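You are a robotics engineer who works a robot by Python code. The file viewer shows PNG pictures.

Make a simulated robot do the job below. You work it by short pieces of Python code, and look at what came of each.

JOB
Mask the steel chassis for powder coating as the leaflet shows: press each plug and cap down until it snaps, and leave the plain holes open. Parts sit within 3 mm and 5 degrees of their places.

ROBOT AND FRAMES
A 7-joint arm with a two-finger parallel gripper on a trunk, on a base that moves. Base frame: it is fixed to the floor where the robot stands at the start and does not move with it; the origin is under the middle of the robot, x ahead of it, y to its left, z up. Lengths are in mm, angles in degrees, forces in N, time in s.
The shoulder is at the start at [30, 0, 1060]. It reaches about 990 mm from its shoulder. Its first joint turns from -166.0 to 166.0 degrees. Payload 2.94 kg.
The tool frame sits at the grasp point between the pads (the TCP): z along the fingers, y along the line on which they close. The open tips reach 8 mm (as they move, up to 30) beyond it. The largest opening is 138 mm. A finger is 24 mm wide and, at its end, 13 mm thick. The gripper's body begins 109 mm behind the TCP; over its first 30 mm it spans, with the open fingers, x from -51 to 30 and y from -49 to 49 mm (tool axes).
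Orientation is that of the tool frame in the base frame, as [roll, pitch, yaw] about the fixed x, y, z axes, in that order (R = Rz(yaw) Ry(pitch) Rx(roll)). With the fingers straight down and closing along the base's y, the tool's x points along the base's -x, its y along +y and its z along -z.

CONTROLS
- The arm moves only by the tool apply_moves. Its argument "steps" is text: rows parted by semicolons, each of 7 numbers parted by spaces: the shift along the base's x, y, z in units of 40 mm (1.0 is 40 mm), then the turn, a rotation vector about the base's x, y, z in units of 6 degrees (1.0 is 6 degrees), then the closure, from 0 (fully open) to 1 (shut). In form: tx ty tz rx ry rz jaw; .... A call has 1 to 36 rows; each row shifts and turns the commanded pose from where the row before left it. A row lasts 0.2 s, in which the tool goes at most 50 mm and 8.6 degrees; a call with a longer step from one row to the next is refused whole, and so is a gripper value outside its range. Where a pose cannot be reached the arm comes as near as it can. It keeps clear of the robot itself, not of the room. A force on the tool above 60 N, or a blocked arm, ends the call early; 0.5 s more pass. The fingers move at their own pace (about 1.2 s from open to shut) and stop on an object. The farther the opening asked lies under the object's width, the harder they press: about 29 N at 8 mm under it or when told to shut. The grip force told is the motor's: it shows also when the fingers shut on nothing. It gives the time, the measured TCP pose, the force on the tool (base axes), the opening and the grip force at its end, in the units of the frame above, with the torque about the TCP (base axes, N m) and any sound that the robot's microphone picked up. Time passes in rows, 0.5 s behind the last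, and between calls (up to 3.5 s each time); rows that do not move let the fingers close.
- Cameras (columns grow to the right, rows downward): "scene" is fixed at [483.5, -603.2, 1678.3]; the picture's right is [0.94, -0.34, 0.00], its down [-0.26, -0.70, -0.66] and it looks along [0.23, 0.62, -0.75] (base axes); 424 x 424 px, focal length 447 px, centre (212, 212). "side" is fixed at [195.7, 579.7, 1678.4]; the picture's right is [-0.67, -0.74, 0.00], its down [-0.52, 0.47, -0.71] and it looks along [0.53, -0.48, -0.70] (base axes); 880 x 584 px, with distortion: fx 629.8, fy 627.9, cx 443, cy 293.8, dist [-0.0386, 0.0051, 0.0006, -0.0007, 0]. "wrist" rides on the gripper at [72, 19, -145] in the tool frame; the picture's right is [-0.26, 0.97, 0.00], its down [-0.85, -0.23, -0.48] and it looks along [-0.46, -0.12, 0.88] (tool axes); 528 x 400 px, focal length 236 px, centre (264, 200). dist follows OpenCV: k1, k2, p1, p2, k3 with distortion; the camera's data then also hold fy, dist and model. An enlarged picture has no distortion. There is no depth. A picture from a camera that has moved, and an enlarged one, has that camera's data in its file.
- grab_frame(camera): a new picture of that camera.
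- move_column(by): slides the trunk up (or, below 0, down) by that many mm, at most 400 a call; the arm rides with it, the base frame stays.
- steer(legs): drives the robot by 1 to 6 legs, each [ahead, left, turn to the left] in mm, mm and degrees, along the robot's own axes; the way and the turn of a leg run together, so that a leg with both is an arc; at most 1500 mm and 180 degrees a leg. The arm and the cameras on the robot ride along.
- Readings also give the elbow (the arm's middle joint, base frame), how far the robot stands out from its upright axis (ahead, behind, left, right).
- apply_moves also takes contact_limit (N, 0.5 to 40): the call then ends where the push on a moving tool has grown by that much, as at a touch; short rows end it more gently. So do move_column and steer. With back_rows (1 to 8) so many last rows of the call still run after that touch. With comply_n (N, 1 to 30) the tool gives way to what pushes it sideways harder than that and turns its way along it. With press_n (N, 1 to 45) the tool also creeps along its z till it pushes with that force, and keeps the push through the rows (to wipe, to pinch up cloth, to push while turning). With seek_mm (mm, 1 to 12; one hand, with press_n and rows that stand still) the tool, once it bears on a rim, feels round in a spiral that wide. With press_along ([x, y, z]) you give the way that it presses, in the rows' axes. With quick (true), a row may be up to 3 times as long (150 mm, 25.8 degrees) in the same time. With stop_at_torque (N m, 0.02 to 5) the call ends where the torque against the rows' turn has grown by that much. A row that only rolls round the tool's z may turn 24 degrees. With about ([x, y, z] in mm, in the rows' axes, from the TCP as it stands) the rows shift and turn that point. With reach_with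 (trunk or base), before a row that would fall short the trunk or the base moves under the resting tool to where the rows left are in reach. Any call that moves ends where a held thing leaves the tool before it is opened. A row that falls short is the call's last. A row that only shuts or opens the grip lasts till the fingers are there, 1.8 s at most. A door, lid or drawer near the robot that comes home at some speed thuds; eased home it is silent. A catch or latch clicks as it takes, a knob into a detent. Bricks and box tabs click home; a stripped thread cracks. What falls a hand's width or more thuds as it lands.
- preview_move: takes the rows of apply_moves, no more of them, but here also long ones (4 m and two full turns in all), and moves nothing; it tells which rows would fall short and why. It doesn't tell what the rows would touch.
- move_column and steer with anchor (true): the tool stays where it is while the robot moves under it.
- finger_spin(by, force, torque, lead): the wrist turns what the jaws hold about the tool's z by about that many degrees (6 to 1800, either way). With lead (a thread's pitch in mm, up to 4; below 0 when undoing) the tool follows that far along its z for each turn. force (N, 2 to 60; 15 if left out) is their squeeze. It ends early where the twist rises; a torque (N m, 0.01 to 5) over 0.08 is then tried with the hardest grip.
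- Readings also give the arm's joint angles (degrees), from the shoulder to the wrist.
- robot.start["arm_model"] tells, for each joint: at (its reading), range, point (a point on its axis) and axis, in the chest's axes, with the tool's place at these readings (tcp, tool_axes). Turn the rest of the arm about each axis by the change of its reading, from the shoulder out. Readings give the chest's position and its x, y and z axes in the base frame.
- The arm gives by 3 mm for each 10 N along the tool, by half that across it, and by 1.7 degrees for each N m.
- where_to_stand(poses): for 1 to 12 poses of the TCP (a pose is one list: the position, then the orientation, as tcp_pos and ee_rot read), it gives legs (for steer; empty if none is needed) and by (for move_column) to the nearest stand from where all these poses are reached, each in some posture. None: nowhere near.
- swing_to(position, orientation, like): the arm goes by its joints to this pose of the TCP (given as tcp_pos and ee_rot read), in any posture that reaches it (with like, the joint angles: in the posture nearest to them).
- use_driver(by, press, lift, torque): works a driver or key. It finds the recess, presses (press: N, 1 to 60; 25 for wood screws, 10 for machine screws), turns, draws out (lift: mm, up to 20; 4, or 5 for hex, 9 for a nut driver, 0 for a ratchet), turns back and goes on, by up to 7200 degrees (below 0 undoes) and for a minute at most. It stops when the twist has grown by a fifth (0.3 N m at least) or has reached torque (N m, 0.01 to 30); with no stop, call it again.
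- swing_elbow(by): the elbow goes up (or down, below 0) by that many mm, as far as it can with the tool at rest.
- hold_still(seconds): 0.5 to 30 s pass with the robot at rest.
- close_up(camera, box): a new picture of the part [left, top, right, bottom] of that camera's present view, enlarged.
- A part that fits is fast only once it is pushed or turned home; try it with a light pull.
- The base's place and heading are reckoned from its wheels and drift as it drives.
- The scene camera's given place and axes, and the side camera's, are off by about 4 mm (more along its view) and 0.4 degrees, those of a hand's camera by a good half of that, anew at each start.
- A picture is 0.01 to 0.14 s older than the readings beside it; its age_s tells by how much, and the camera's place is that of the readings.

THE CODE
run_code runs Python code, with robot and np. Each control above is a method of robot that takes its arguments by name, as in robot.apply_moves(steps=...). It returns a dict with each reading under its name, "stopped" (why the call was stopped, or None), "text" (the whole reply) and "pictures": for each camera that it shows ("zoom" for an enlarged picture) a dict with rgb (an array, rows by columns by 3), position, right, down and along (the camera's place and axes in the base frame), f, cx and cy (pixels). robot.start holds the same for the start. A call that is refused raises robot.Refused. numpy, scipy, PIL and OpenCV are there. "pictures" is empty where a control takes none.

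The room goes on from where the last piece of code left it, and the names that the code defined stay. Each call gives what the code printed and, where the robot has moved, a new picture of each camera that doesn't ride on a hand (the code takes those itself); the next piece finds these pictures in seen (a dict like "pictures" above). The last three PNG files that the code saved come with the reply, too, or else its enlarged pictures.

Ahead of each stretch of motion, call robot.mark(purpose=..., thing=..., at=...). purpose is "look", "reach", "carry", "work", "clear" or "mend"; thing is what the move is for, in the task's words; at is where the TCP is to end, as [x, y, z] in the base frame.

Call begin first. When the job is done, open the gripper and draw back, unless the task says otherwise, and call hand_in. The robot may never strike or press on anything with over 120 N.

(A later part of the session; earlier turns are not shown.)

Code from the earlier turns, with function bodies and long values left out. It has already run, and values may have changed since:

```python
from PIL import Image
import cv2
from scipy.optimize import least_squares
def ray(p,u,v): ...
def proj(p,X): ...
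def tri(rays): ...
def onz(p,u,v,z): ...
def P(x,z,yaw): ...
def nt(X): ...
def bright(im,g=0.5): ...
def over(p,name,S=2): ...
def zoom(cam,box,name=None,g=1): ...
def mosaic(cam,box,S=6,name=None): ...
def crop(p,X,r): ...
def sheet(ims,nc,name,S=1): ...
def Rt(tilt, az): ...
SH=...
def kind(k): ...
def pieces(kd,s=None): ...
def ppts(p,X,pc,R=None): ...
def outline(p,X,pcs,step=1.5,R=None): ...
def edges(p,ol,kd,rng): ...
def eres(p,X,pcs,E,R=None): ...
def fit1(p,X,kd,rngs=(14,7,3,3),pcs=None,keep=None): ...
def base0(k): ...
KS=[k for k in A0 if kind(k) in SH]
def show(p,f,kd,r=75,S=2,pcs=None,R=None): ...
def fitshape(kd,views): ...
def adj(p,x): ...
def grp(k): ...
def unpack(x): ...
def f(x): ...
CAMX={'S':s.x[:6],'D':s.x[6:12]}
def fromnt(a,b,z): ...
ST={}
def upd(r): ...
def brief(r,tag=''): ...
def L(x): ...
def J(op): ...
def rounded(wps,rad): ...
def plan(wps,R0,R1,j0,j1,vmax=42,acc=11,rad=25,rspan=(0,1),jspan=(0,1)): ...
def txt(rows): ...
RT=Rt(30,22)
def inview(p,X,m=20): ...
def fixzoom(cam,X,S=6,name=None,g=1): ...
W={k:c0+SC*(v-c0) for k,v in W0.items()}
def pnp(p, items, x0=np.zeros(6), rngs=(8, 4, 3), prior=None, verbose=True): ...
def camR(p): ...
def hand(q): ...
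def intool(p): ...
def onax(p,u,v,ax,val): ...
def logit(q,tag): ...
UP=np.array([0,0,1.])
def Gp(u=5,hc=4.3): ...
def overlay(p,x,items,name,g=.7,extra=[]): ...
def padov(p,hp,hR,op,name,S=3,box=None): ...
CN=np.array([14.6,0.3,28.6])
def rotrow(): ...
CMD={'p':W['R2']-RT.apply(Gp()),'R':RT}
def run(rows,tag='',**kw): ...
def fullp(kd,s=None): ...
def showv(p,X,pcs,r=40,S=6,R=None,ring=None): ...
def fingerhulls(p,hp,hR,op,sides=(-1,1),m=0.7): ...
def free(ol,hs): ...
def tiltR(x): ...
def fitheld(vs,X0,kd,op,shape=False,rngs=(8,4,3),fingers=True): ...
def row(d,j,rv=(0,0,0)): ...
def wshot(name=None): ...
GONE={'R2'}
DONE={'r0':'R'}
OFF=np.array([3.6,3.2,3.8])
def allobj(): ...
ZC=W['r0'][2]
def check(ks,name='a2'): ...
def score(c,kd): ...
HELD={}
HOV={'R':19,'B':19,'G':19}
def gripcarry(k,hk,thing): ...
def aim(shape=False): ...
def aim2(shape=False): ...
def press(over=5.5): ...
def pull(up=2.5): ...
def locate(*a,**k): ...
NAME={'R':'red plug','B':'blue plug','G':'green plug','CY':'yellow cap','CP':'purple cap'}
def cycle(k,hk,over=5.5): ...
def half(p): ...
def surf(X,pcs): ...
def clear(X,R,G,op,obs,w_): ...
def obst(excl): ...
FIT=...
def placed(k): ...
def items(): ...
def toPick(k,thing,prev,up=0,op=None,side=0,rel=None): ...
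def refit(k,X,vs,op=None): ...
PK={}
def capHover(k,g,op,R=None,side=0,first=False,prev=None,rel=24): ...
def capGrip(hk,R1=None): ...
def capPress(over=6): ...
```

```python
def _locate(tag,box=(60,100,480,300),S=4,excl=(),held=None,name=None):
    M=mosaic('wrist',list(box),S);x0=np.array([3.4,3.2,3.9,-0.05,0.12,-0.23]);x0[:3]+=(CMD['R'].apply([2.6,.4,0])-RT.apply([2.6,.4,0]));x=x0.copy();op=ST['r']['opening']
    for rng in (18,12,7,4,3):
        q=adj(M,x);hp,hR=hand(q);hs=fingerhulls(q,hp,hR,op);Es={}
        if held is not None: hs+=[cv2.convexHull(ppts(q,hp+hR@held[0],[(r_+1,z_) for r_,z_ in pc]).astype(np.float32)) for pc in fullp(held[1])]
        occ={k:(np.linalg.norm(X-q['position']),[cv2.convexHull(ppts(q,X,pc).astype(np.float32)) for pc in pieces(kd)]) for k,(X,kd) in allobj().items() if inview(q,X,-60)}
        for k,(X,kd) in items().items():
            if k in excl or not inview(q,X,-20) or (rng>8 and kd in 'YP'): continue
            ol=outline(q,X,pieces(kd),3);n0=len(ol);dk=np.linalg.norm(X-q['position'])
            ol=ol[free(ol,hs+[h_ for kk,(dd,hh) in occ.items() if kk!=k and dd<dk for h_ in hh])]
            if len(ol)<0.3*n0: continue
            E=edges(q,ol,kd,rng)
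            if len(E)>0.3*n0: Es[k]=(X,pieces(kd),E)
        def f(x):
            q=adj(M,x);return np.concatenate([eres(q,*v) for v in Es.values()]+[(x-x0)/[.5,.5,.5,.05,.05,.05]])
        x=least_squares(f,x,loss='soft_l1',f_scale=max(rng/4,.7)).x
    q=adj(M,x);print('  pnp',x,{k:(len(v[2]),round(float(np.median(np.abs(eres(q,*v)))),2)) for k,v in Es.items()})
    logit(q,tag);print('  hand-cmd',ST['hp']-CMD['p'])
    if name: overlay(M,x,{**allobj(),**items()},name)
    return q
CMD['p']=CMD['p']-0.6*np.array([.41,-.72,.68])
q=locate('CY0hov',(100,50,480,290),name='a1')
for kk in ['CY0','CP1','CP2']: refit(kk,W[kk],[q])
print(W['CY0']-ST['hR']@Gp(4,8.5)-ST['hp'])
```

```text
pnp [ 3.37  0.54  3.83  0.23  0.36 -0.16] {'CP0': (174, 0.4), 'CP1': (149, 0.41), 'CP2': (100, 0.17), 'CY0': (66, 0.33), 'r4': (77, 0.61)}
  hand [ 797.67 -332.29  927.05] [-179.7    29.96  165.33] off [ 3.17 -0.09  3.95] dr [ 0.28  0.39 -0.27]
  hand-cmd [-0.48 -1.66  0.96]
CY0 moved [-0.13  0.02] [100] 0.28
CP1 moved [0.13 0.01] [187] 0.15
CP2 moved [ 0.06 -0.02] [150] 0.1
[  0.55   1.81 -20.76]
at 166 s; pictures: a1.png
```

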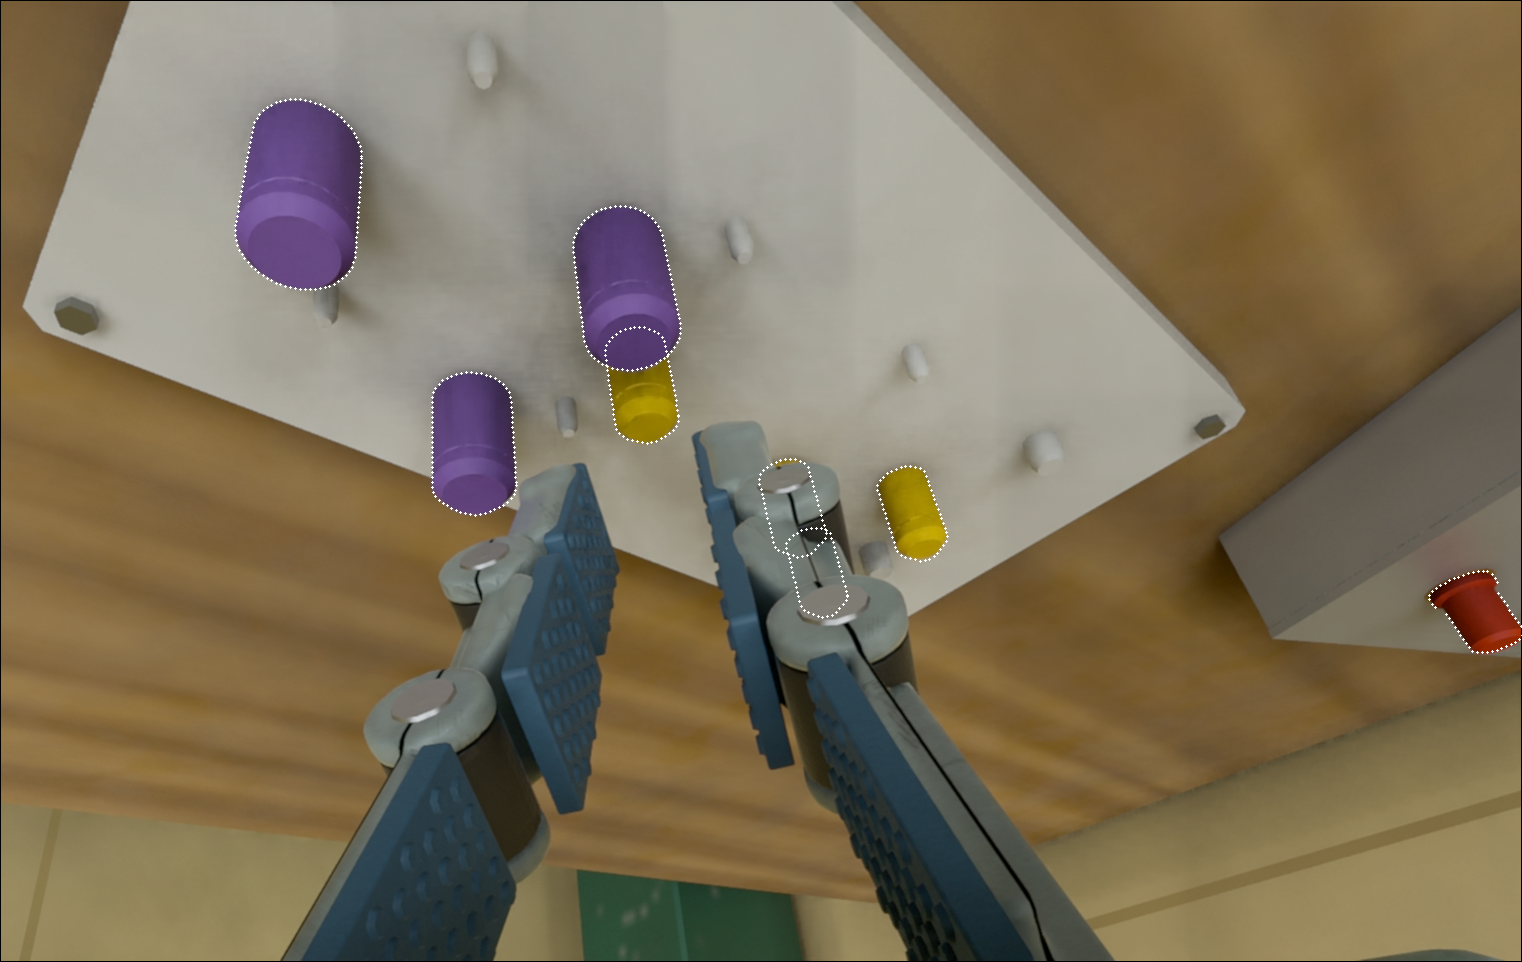

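```python
FIT['Y4']=[.03,-.06,.6,-.17,-.23]
capGrip('Y3')
```

```text
down t 167.4 tcp [794.0, -331.3, 901.8] rot [-179.5, 30.3, 165.7] F [-0.5, -0.6, -0.3] op 20.8 g 0.0 el 133.4 chest [292.5, -305.9, 1164.1] ["joints allow a turn about the tool's z of: [280.0, -300.0]"]
  pnp [ 2.98  0.92  4.04  0.06  0.25 -0.25] {'CP0': (190, 0.27), 'CP1': (160, 0.27), 'CP2': (58, 0.1), 'CY0': (64, 0.36)}
  hand [ 798.33 -330.11  906.31] [-179.54   30.04  165.39] off [4.33 1.19 4.51] dr [ 0.09  0.24 -0.29]
  hand-cmd [-0.09 -0.31  0.4 ]
CY0 moved [-0.2   0.04] [96] 0.26
  err [-0.33 -0.2  -0.02]
grip t 167.9 tcp [794.1, -331.3, 901.8] rot [-179.5, 30.3, 165.7] F [0.7, 0.3, -0.1] op 12.9 g 28.8 el 133.4 chest [292.5, -305.9, 1164.1] ['mean force: [-0.14, 0.12, -0.02]', "joints allow a turn about the tool's z of: [280.0, -300.0]"]
every row is in reach 15
carry t 171.2 tcp [919.5, -89.2, 950.8] rot [180.0, 30.2, -157.7] F [0.1, -0.4, -0.3] op 12.9 g 28.5 el 102.4 chest [292.6, -305.9, 1163.6] ["joints allow a turn about the tool's z of: [230.0, -230.0]"]
[15.0, 37.8, 14.1, 102.4, -28.5, 11.7, 20.4]
  pnp [ 3.07  2.97  4.08  0.01  0.17 -0.26] {'Y0': (54, 1.63), 'Y1': (35, 0.86), 'Y2': (24, 0.32), 'Y3': (32, 0.35), 'r5': (39, 0.46), 'r2': (88, 0.4), 'r4': (65, 0.41), 'r3': (89, 0.3), 'b1': (104, 0.31), 'g0': (109, 0.64), 'g1': (110, 0.68), 'Y4': (37, 0.36)}
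  hand [922.95 -86.62 955.48] [-179.93   29.98 -157.97] off [3.45 2.58 4.68] dr [-0.14  0.18 -0.3 ]
  hand-cmd [-0.2   1.41 -0.16]
  part fit [ 0.12  0.09  0.58  0.71 -0.54] [(159, 0.17), (23, 0.17), (35, 0.19)]
  part-hole [-0.21  1.69 21.91]
at 171 s; pictures: scene, side, a3.png, a1.png, a2.png
```

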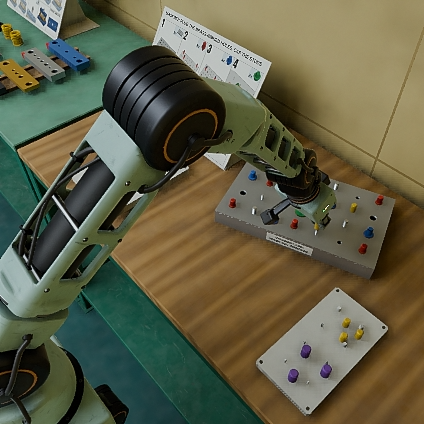

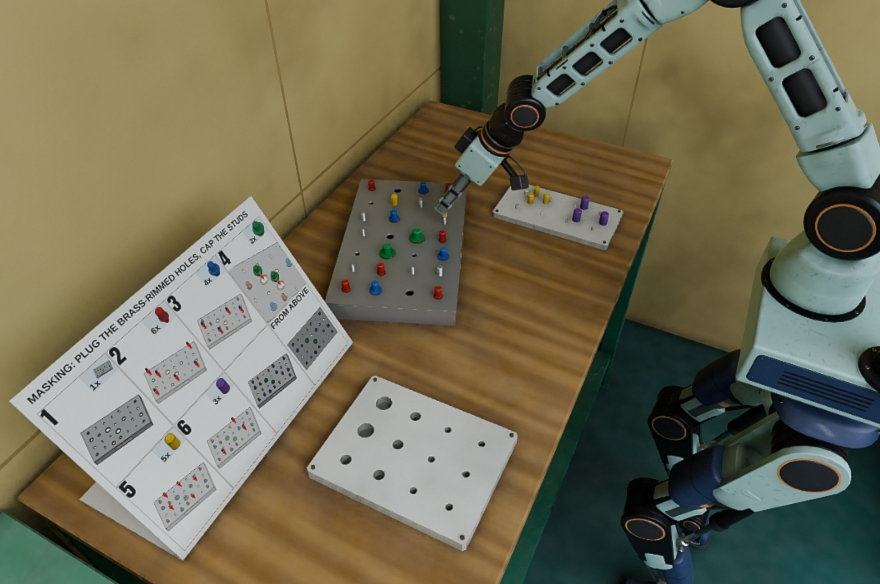

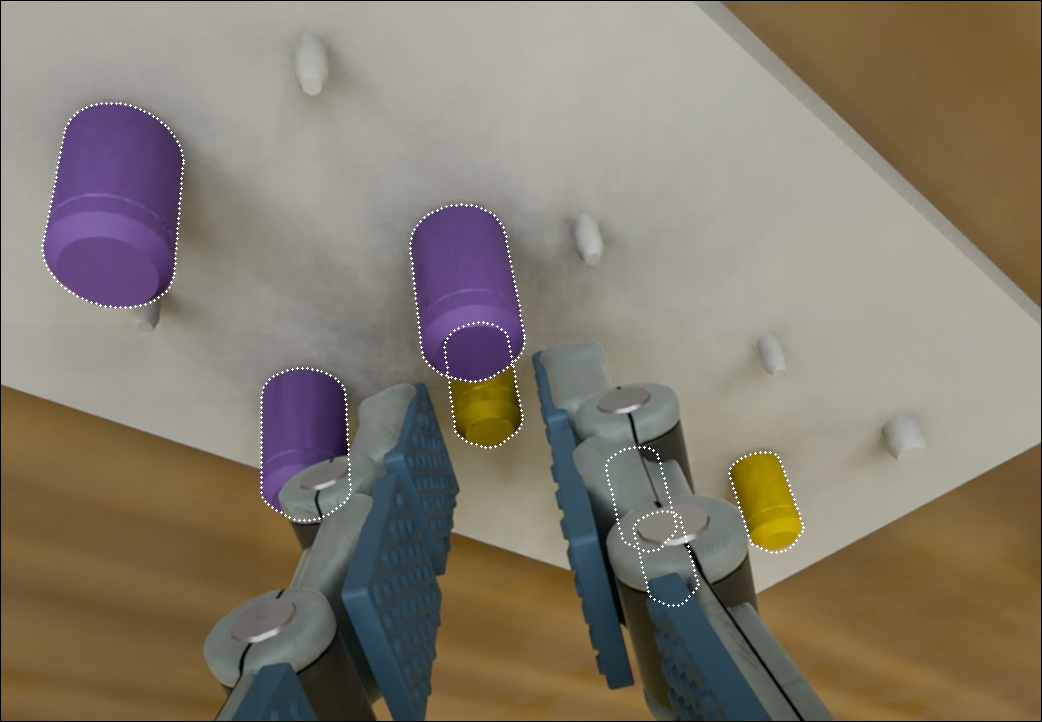

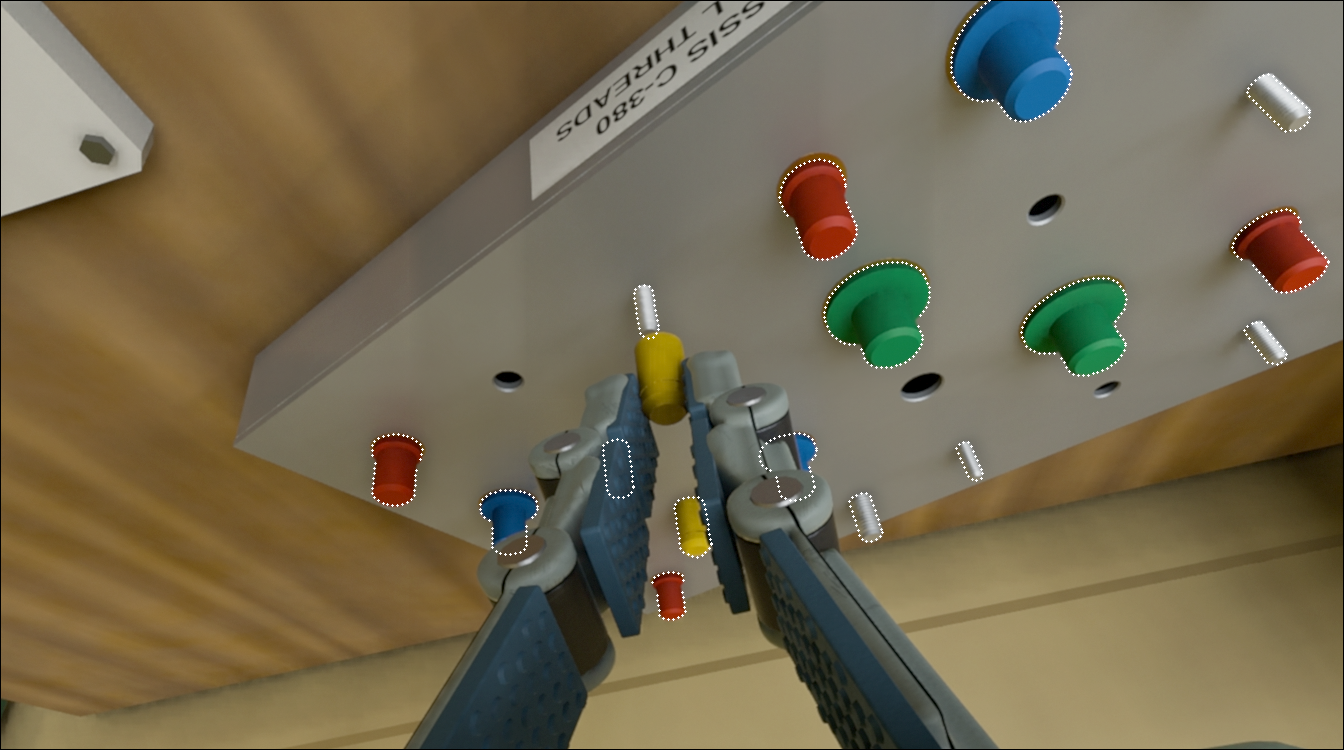

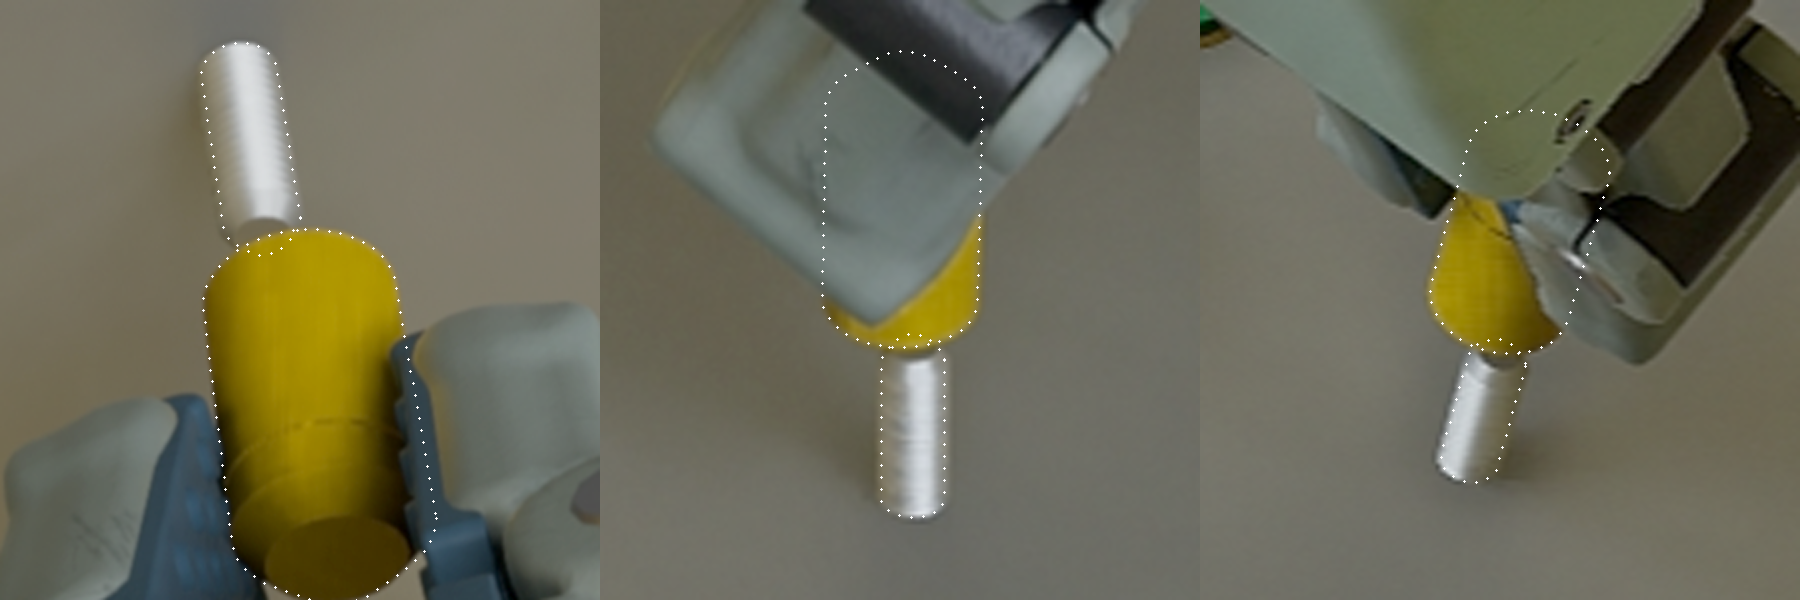

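```python
capPress();pull()
capHover('CY2',(3,9.8),22,prev='yellow cap');check(['Y3'],'a2')
```

```text
enter t 172.2 tcp [919.3, -91.2, 940.5] rot [180.0, 30.2, -157.7] F [-1.1, 0.2, -0.7] op 12.9 g 28.9 el 102.5 chest [292.6, -305.9, 1163.6] ["joints allow a turn about the tool's z of: [240.0, -230.0]"]
press t 173.4 tcp [919.7, -91.4, 929.5] rot [180.0, 30.7, -157.7] F [-4.2, -1.3, 16.5] op 12.9 g 29.0 el 102.7 chest [289.2, -307.9, 1164.2] ["joints allow a turn about the tool's z of: [240.0, -230.0]", 'heard: snap']
  left 0.61
pull t 174.1 tcp [920.0, -91.3, 929.7] rot [180.0, 30.0, -157.8] F [1.6, 0.9, -6.4] op 12.9 g 28.8 el 102.6 chest [293.2, -306.0, 1163.2] ["joints allow a turn about the tool's z of: [240.0, -230.0]"]
  rose 0.2
every row is in reach 14
open t 175.2 tcp [918.5, -90.4, 930.3] rot [-179.9, 30.3, -157.6] F [-0.7, -0.5, -0.2] op 23.5 g 0.1 el 102.7 chest [291.2, -306.0, 1163.6] ['mean force: [-0.16, -0.19, -0.05]', "joints allow a turn about the tool's z of: [240.0, -230.0]", 'heard: pop']
reach t 178.5 tcp [854.0, -325.4, 923.2] rot [-179.7, 30.3, -157.7] F [-0.3, -0.2, 0.4] op 20.8 g 0.0 el 119.7 chest [291.1, -305.9, 1163.6] ["joints allow a turn about the tool's z of: [280.0, -210.0]"]
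[61.9, 37.3, 33.9, 119.7, -28.6, 3.6, -10.0]
  pnp [ 3.56  3.82  2.72 -0.07  0.2  -0.19] {'P1': (27, 1.39), 'CP2': (118, 0.24), 'CY2': (104, 0.46), 'CY4': (51, 0.37), 'b2': (77, 0.94), 'Y3': (73, 0.69)}
  hand [ 858.2  -321.84  926.28] [-179.84   30.12 -157.93] off [4.2  3.56 3.08] dr [ 0.04  0.21 -0.16]
  hand-cmd [0.15 0.88 0.19]
CP0 moved [-0.09  0.23] [0, 120] 0.12
CP1 moved [-0.1   0.22] [0, 119] 0.16
CP2 moved [-0.05  0.01] [177, 117] 0.17
CY2 moved [ 0.14 -0.01] [156, 54] 0.29
CY3 moved [0.04 0.01] [27, 80] 0.26
CY4 moved [0.12 0.04] [76, 38] 0.25
  err [-0.15 -0.88 -0.19]
Y3  part fit [ 0.2  -0.1   1.85 -0.25 -0.29] [(130, 0.16), (111, 0.15)]
at 178 s; pictures: scene, side, a1.png, a2.png
```

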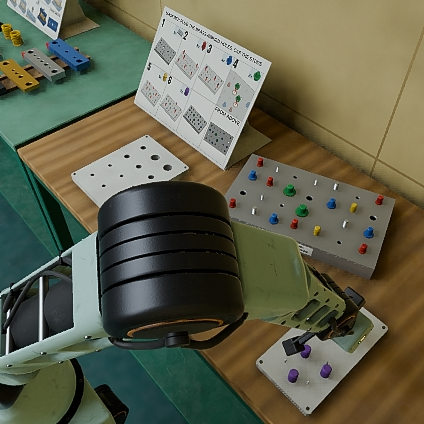

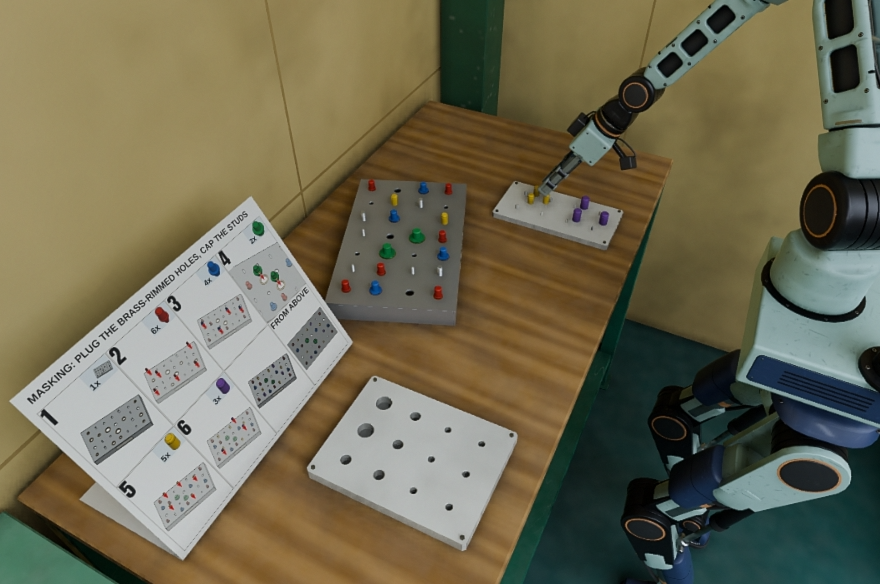

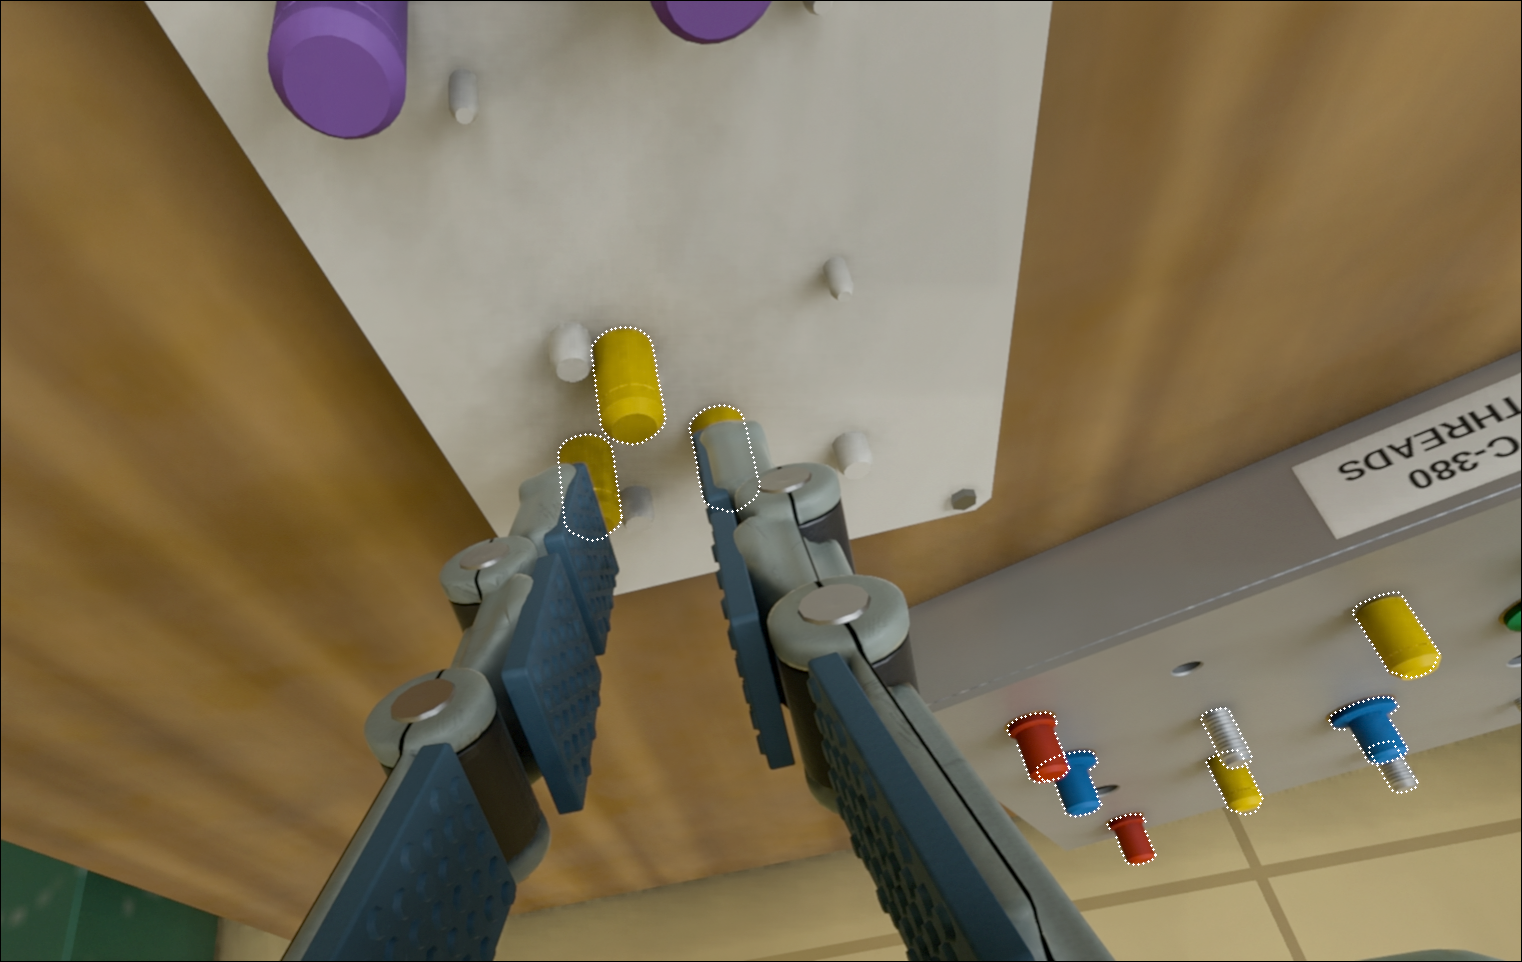

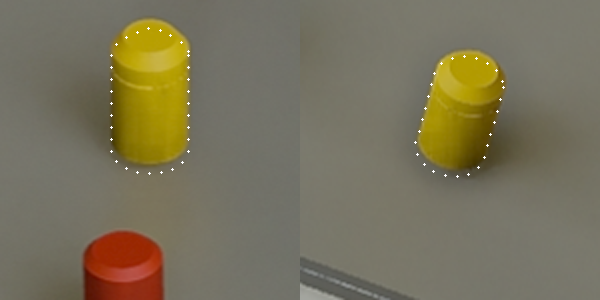

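```python
FIT['Y3']=[.2,-.1,1.85,-.25,-.29]
def pull(up=1.7):
    z=ST['p'][2];d=HELD['c0']+up-CMD['p'][2]
    r=run([row([0,0,d*.6],1),row([0,0,d*.4],1)],'pull');tx=r['text']
    for i in range(2):
        if r['ft_force'][2]>-1.3 and ST['p'][2]-z<0.8: r=run([row([0,0,0.8],1)],'pull');tx+=r['text']
    print('  rose',round(ST['p'][2]-z,2))
    assert r['ft_force'][2]<=-1.3 and ST['p'][2]-z<1.0 and 'pop' not in tx,'pull'
    DONE[HELD['hk']]=HELD['kd']
def release(op):
    robot.mark(purpose='clear',thing=HELD['thing'],at=L(ST['p']))
    r=run([row([0,0,-1],J(op)),row([0,0,0],J(op))],'open');assert 'pop' not in r['text']
def capHover(k,g,op,R=None,side=0,X=None,kd=None,purpose='reach'):
    R=R or RT;kd=kd or kind(k);j=J(op);X=W[k] if X is None else X
    tgt0=X-R.apply(Gp(*g))+R.apply([0,1,0])*side;hov=SH[kd][1]+5-g[1];tgt=tgt0+UP*hov;p0=CMD['p'].copy()
    PK.update(k=k,g=g,R=R,side=side,op=op)
    zc=ZC+(50 if grp(k)==2 else 42)-RT.apply(Gp())[2];j0=ST['j']
    rows=plan([p0,[*p0[:2],zc],[*tgt[:2],zc-5],tgt],CMD['R'],R,j0,j,rad=[(18 if grp(k)==2 else 12,50),(35,18)],acc=8,vmax=34,jspan=(.3,.55),rspan=(.15,.85))
    rows[:,6]=np.where(rows[:,6]==j0,j0,j)
    pv=robot.preview_move(steps=txt(rows))['text'];print(pv,len(rows));assert 'every row' in pv
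    robot.mark(purpose=purpose,thing=NAME[kd],at=L(tgt0-OFF))
    r=run(rows,'reach');CMD['R']=R;print(r['joint angles'])
    q=locate(k+'hov',(100,50,480,290),name='a1');PK['q']=q
    if grp(k)==2:
        vs=[q,adj(fixzoom('side',W['CY1']+UP*8),CAMX['D'])]
        for kk in KS:
            if grp(kk)==2 and kk not in GONE: refit(kk,W[kk],vs)
    print('  err',tgt-ST['hp'])
capGrip('Y2')
```

```text
down t 180.0 tcp [854.0, -326.2, 904.2] rot [-179.7, 30.3, -157.7] F [-0.3, -0.6, 0.4] op 20.8 g 0.1 el 119.6 chest [291.2, -305.9, 1163.6] ["joints allow a turn about the tool's z of: [290.0, -210.0]"]
  pnp [ 2.06  2.65  4.99 -0.07  0.39 -0.18] {'CP2': (129, 0.14), 'CY2': (106, 0.33), 'CY4': (36, 0.29)}
  hand [ 857.89 -323.16  907.12] [ 179.99   29.87 -158.07] off [3.89 3.04 2.92] dr [ 0.09  0.49 -0.21]
  hand-cmd [ 0.01 -0.15 -0.38]
CY2 moved [0.12 0.02] [155] 0.24
  err [0.37 0.5  0.48]
grip t 180.7 tcp [855.8, -323.9, 902.5] rot [-179.7, 30.3, -157.7] F [0.3, -0.5, 0.1] op 12.9 g 28.8 el 119.5 chest [291.2, -306.0, 1163.6] ["joints allow a turn about the tool's z of: [290.0, -210.0]"]
every row is in reach 19
carry t 185.0 tcp [996.9, 52.4, 954.6] rot [-179.7, 30.3, -157.7] F [-0.3, -0.4, -0.2] op 12.9 g 28.8 el 68.3 chest [292.1, -306.9, 1163.6] ["joints allow a turn about the tool's z of: [200.0, -210.0]"]
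[2.0, 54.8, 14.7, 68.3, -28.7, 29.8, 24.8]
  pnp [ 4.    2.58  3.17  0.01  0.07 -0.17] {'Y1': (48, 0.75), 'Y2': (33, 0.42), 'P1': (32, 0.31), 'P2': (73, 0.79), 'r5': (59, 0.59), 'b2': (103, 0.56), 'g0': (78, 0.47), 'Y4': (80, 0.38)}
  hand [1001.81   54.74  957.44] [-179.83   30.21 -157.98] off [4.91 2.34 2.84] dr [ 0.07  0.13 -0.22]
  hand-cmd [-0.21 -0.27  0.51]
  part fit [-0.28  0.06  1.24  0.49 -0.86] [(157, 0.15), (45, 0.08), (51, 0.2)]
  part-hole [-0.22 -0.22 23.27]
at 185 s; pictures: scene, side, a3.png, a1.png, a2.png
```

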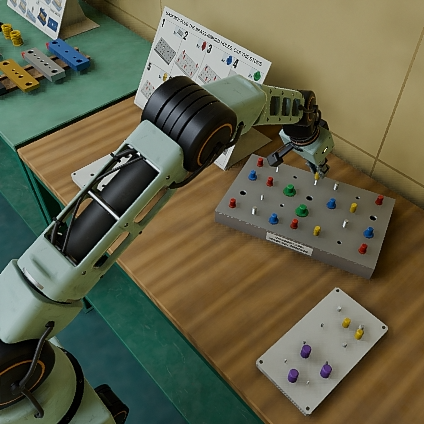

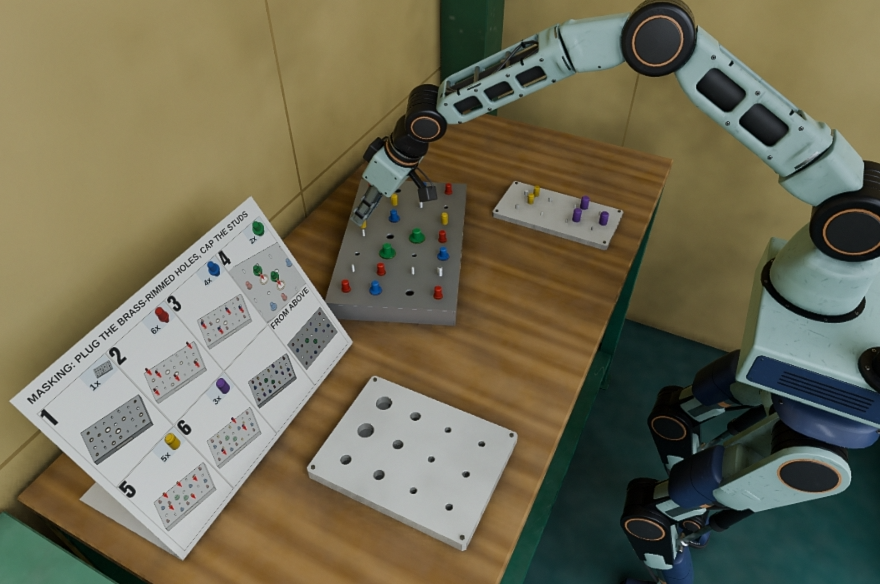

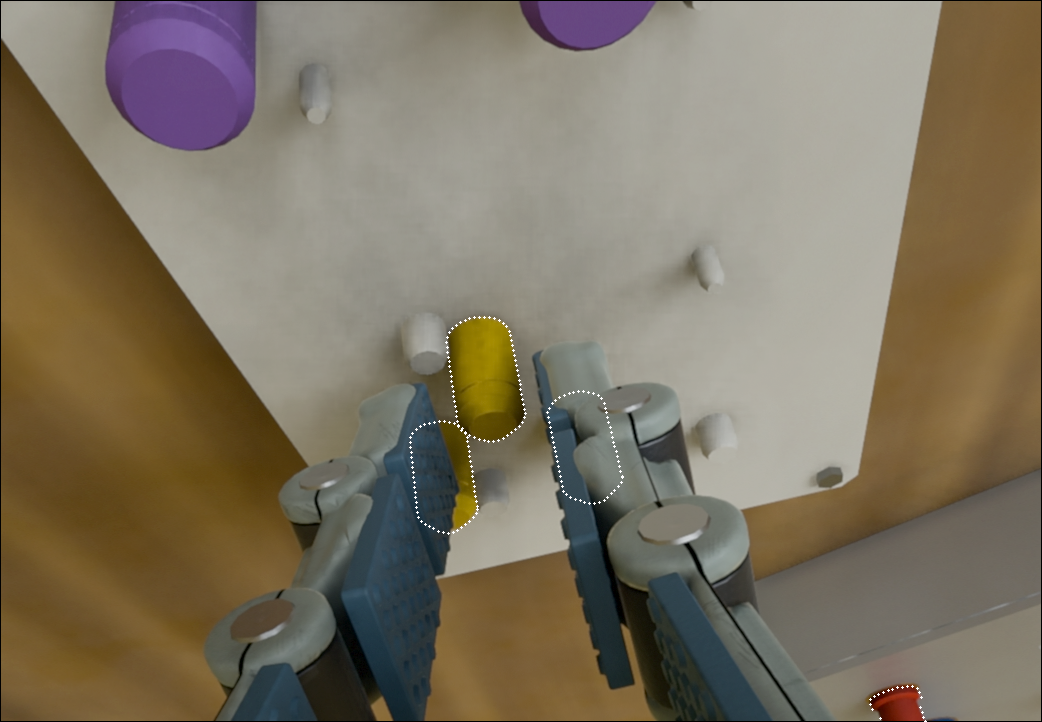

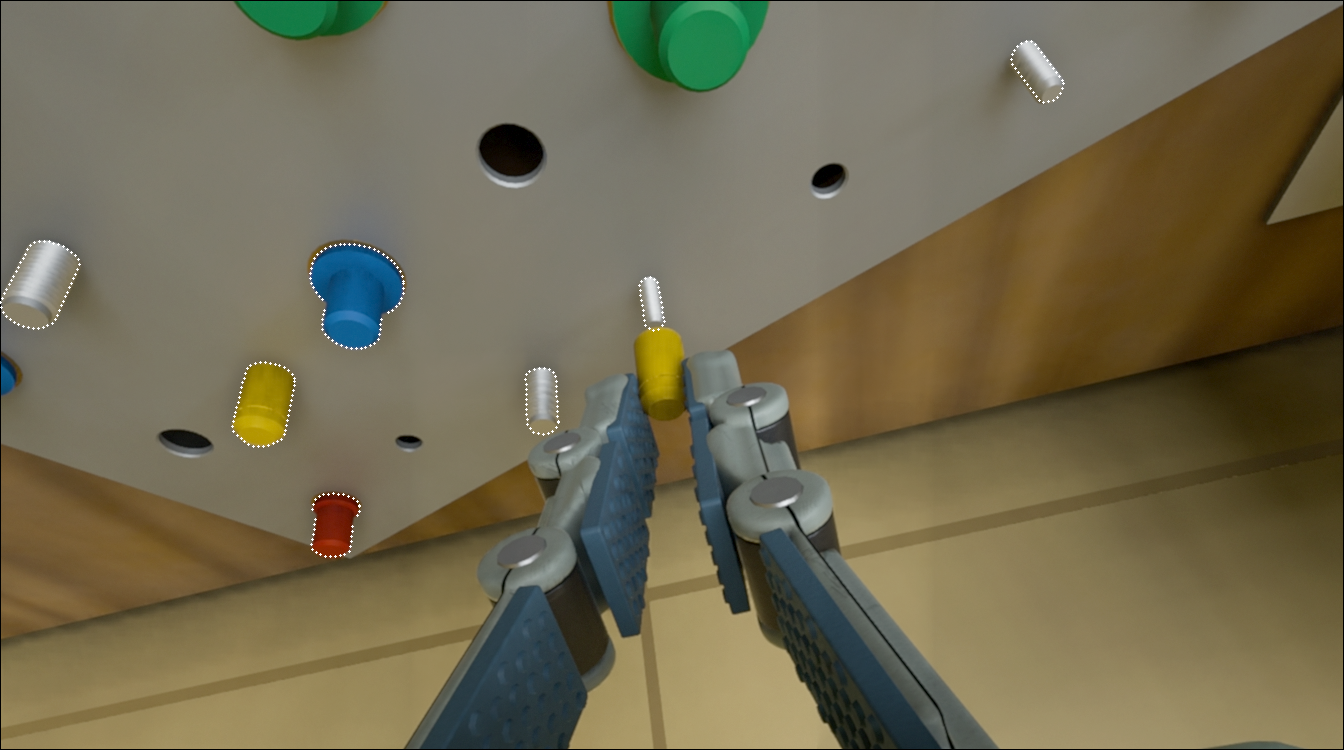

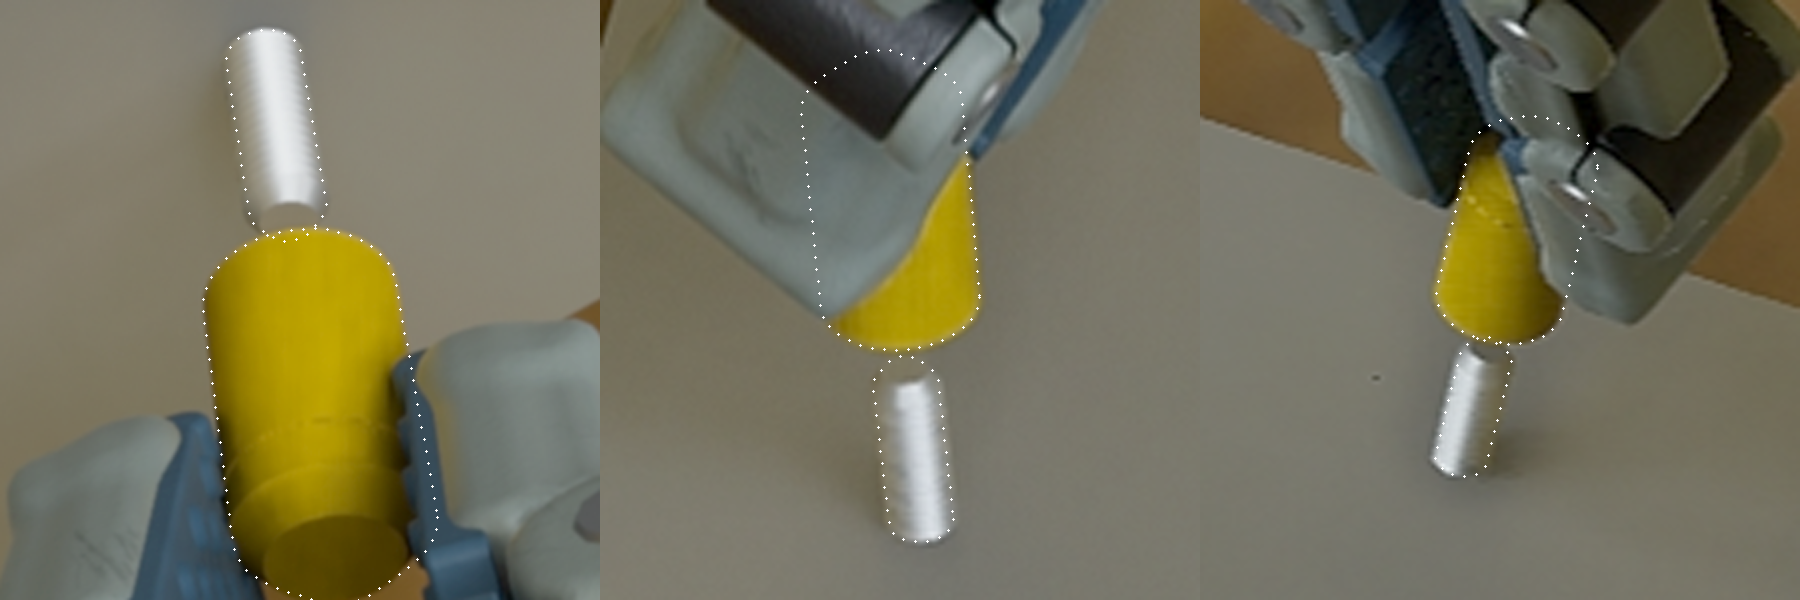

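```python
capPress();pull();release(24)
capHover('Y3',(5,6),24,X=placed('Y3'),kd='CY',purpose='mend');check(['Y2'],'a2')
```

```text
enter t 186.0 tcp [998.5, 52.5, 939.9] rot [-179.9, 30.3, -157.8] F [-0.8, -0.5, 0.1] op 12.9 g 29.6 el 68.1 chest [292.3, -307.0, 1163.6] ["joints allow a turn about the tool's z of: [200.0, -210.0]"]
press t 187.2 tcp [997.9, 52.2, 931.7] rot [-179.8, 30.8, -157.7] F [-3.9, -2.6, 13.0] op 12.9 g 29.0 el 68.5 chest [289.8, -307.3, 1162.4] ["joints allow a turn about the tool's z of: [200.0, -220.0]", 'heard: snap']
  left 0.37
pull t 188.2 tcp [998.2, 52.3, 931.7] rot [-179.9, 30.3, -157.7] F [-0.5, -0.1, -1.9] op 12.9 g 29.1 el 68.5 chest [291.3, -307.7, 1163.4] ["joints allow a turn about the tool's z of: [200.0, -220.0]"]
  rose 0.0
open t 188.8 tcp [998.2, 52.3, 932.0] rot [-179.9, 30.3, -157.7] F [0.6, -0.1, -0.2] op 23.4 g 0.0 el 68.3 chest [291.1, -307.8, 1163.5] ["joints allow a turn about the tool's z of: [200.0, -220.0]"]
every row is in reach 10
reach t 191.2 tcp [919.5, -91.1, 951.6] rot [-179.9, 30.3, -157.7] F [-0.2, -0.1, -0.4] op 24.0 g 0.1 el 102.8 chest [290.2, -306.3, 1163.1] ["joints allow a turn about the tool's z of: [230.0, -230.0]"]
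[15.8, 37.7, 15.0, 102.8, -30.8, 11.7, 22.3]
  pnp [ 3.48  2.54  2.51 -0.12  0.14 -0.24] {'Y0': (27, 0.63), 'Y1': (51, 1.22), 'r5': (56, 0.54), 'r2': (92, 0.41), 'r4': (87, 0.44), 'r3': (118, 0.52), 'b1': (110, 0.23), 'g0': (146, 0.59), 'g1': (148, 0.69), 'Y4': (72, 0.39), 'Y3': (104, 0.37), 'Y2': (48, 0.37)}
  hand [922.78 -88.64 955.95] [-179.92   30.08 -158.06] off [3.28 2.46 4.35] dr [-0.07  0.21 -0.35]
  hand-cmd [0.56 0.07 0.18]
  err [-0.56 -0.07 -0.18]
Y2  part fit [ 0.5  -0.38  0.27 -0.11 -0.17] [(132, 0.15), (7, 1.8)]
at 191 s; pictures: scene, side, a1.png, a2.png
```

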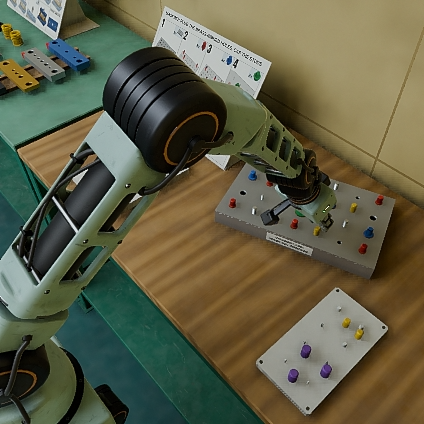

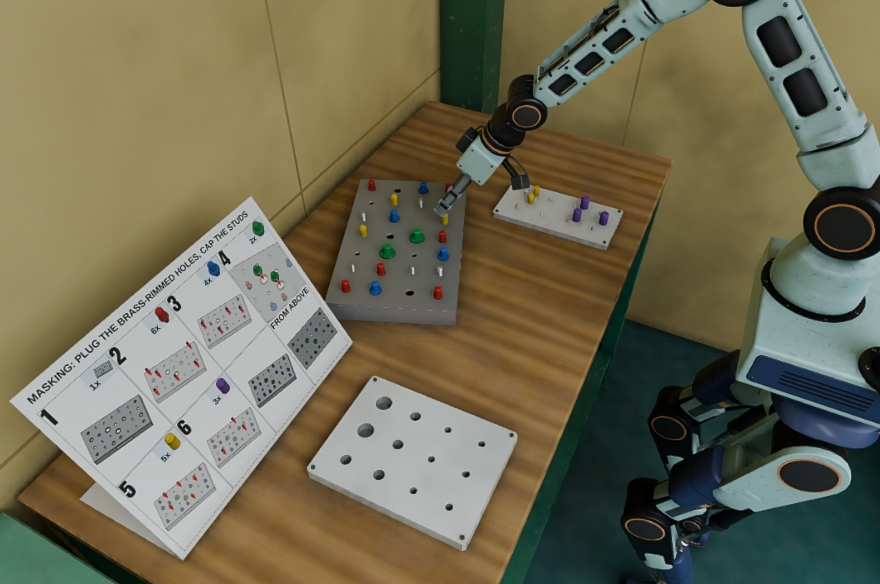

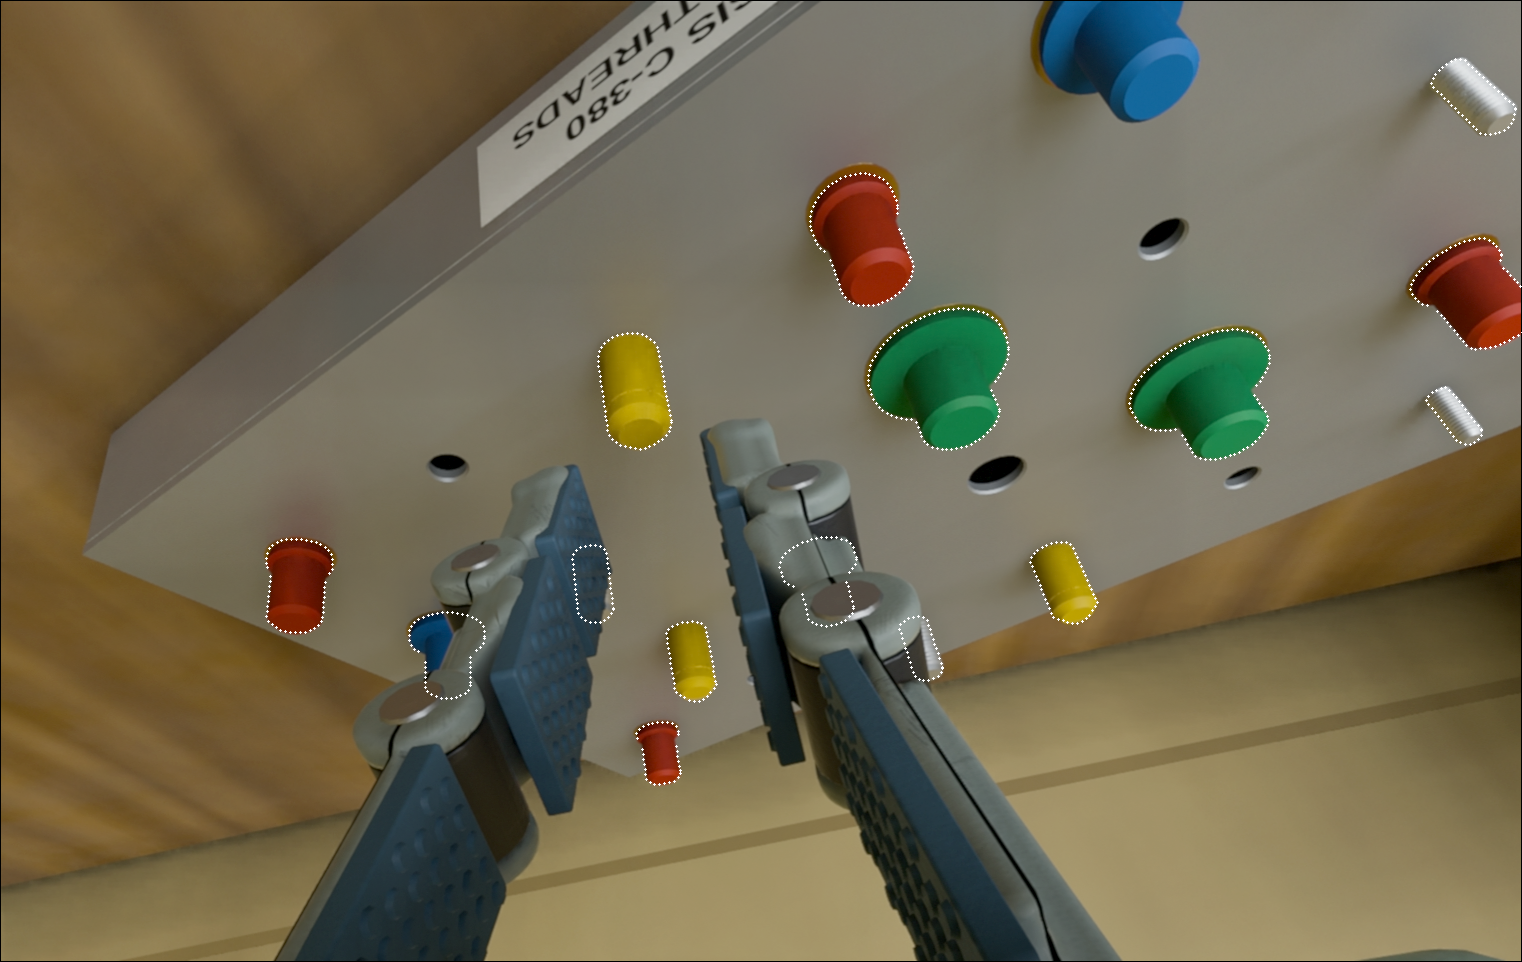

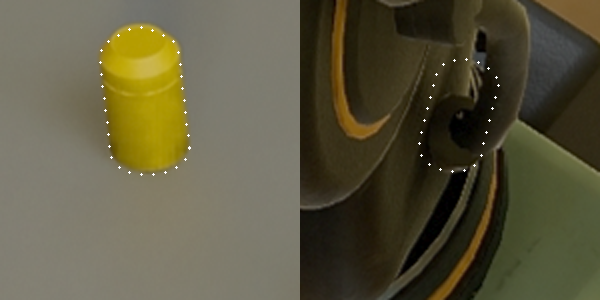

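```python
Xc=placed('Y3');j=ST['j'];d=Xc-ST['hR']@Gp(5,6)-ST['hp']
rest=-d[2]-4;m=int(np.ceil(rest/4.9))
r=run([row([d[0],d[1],-1.5],j)]+[row([0,0,-rest/m],j)]*m+[row([0,0,-2.5],j)],'down',contact_limit=4);assert not r['stopped']
robot.mark(purpose='mend',thing='yellow cap',at=L(ST['p']+UP*18.5))
r=run([row([0,0,0],1),row([0,0,3],1),row([0,0,6],1),row([0,0,6],1),row([0,0,3.5],1)],'lift')
DONE.pop('Y3');FIT.pop('Y3');HELD.update(G=Gp(5,6),kd='CY',hk='Y3',thing='yellow cap');aim()
```

```text
down t 192.7 tcp [917.8, -89.8, 929.8] rot [-179.9, 30.3, -157.7] F [-1.3, 0.2, 0.5] op 24.0 g 0.0 el 102.9 chest [290.1, -306.3, 1163.1] ["joints allow a turn about the tool's z of: [240.0, -230.0]"]
lift t 194.5 tcp [918.0, -90.6, 947.1] rot [-179.9, 30.1, -157.3] F [-0.5, -0.2, 1.1] op 12.8 g 28.6 el 102.8 chest [290.1, -306.4, 1163.0] ["joints allow a turn about the tool's z of: [240.0, -230.0]"]
  pnp [ 2.19  3.41  3.03 -0.02  0.17 -0.21] {'Y0': (55, 1.68), 'Y1': (38, 0.78), 'Y3': (29, 0.39), 'r5': (39, 0.44), 'r2': (87, 0.44), 'r4': (65, 0.37), 'r3': (89, 0.35), 'b1': (124, 0.31), 'g0': (108, 0.61), 'g1': (110, 0.67), 'Y4': (36, 0.3), 'Y2': (58, 0.33)}
  hand [921.77 -87.91 951.45] [-179.86   30.03 -157.57] off [3.77 2.69 4.35] dr [-0.06  0.06 -0.29]
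  hand-cmd [-0.16  0.8  -0.44]
  part fit [-0.59 -0.8   0.66 -1.61 -1.58] [(132, 0.28), (10, 0.19), (27, 0.2)]
  part-hole [-0.87 -0.08 20.49]
at 195 s; pictures: scene, side, a1.png, a2.png
```

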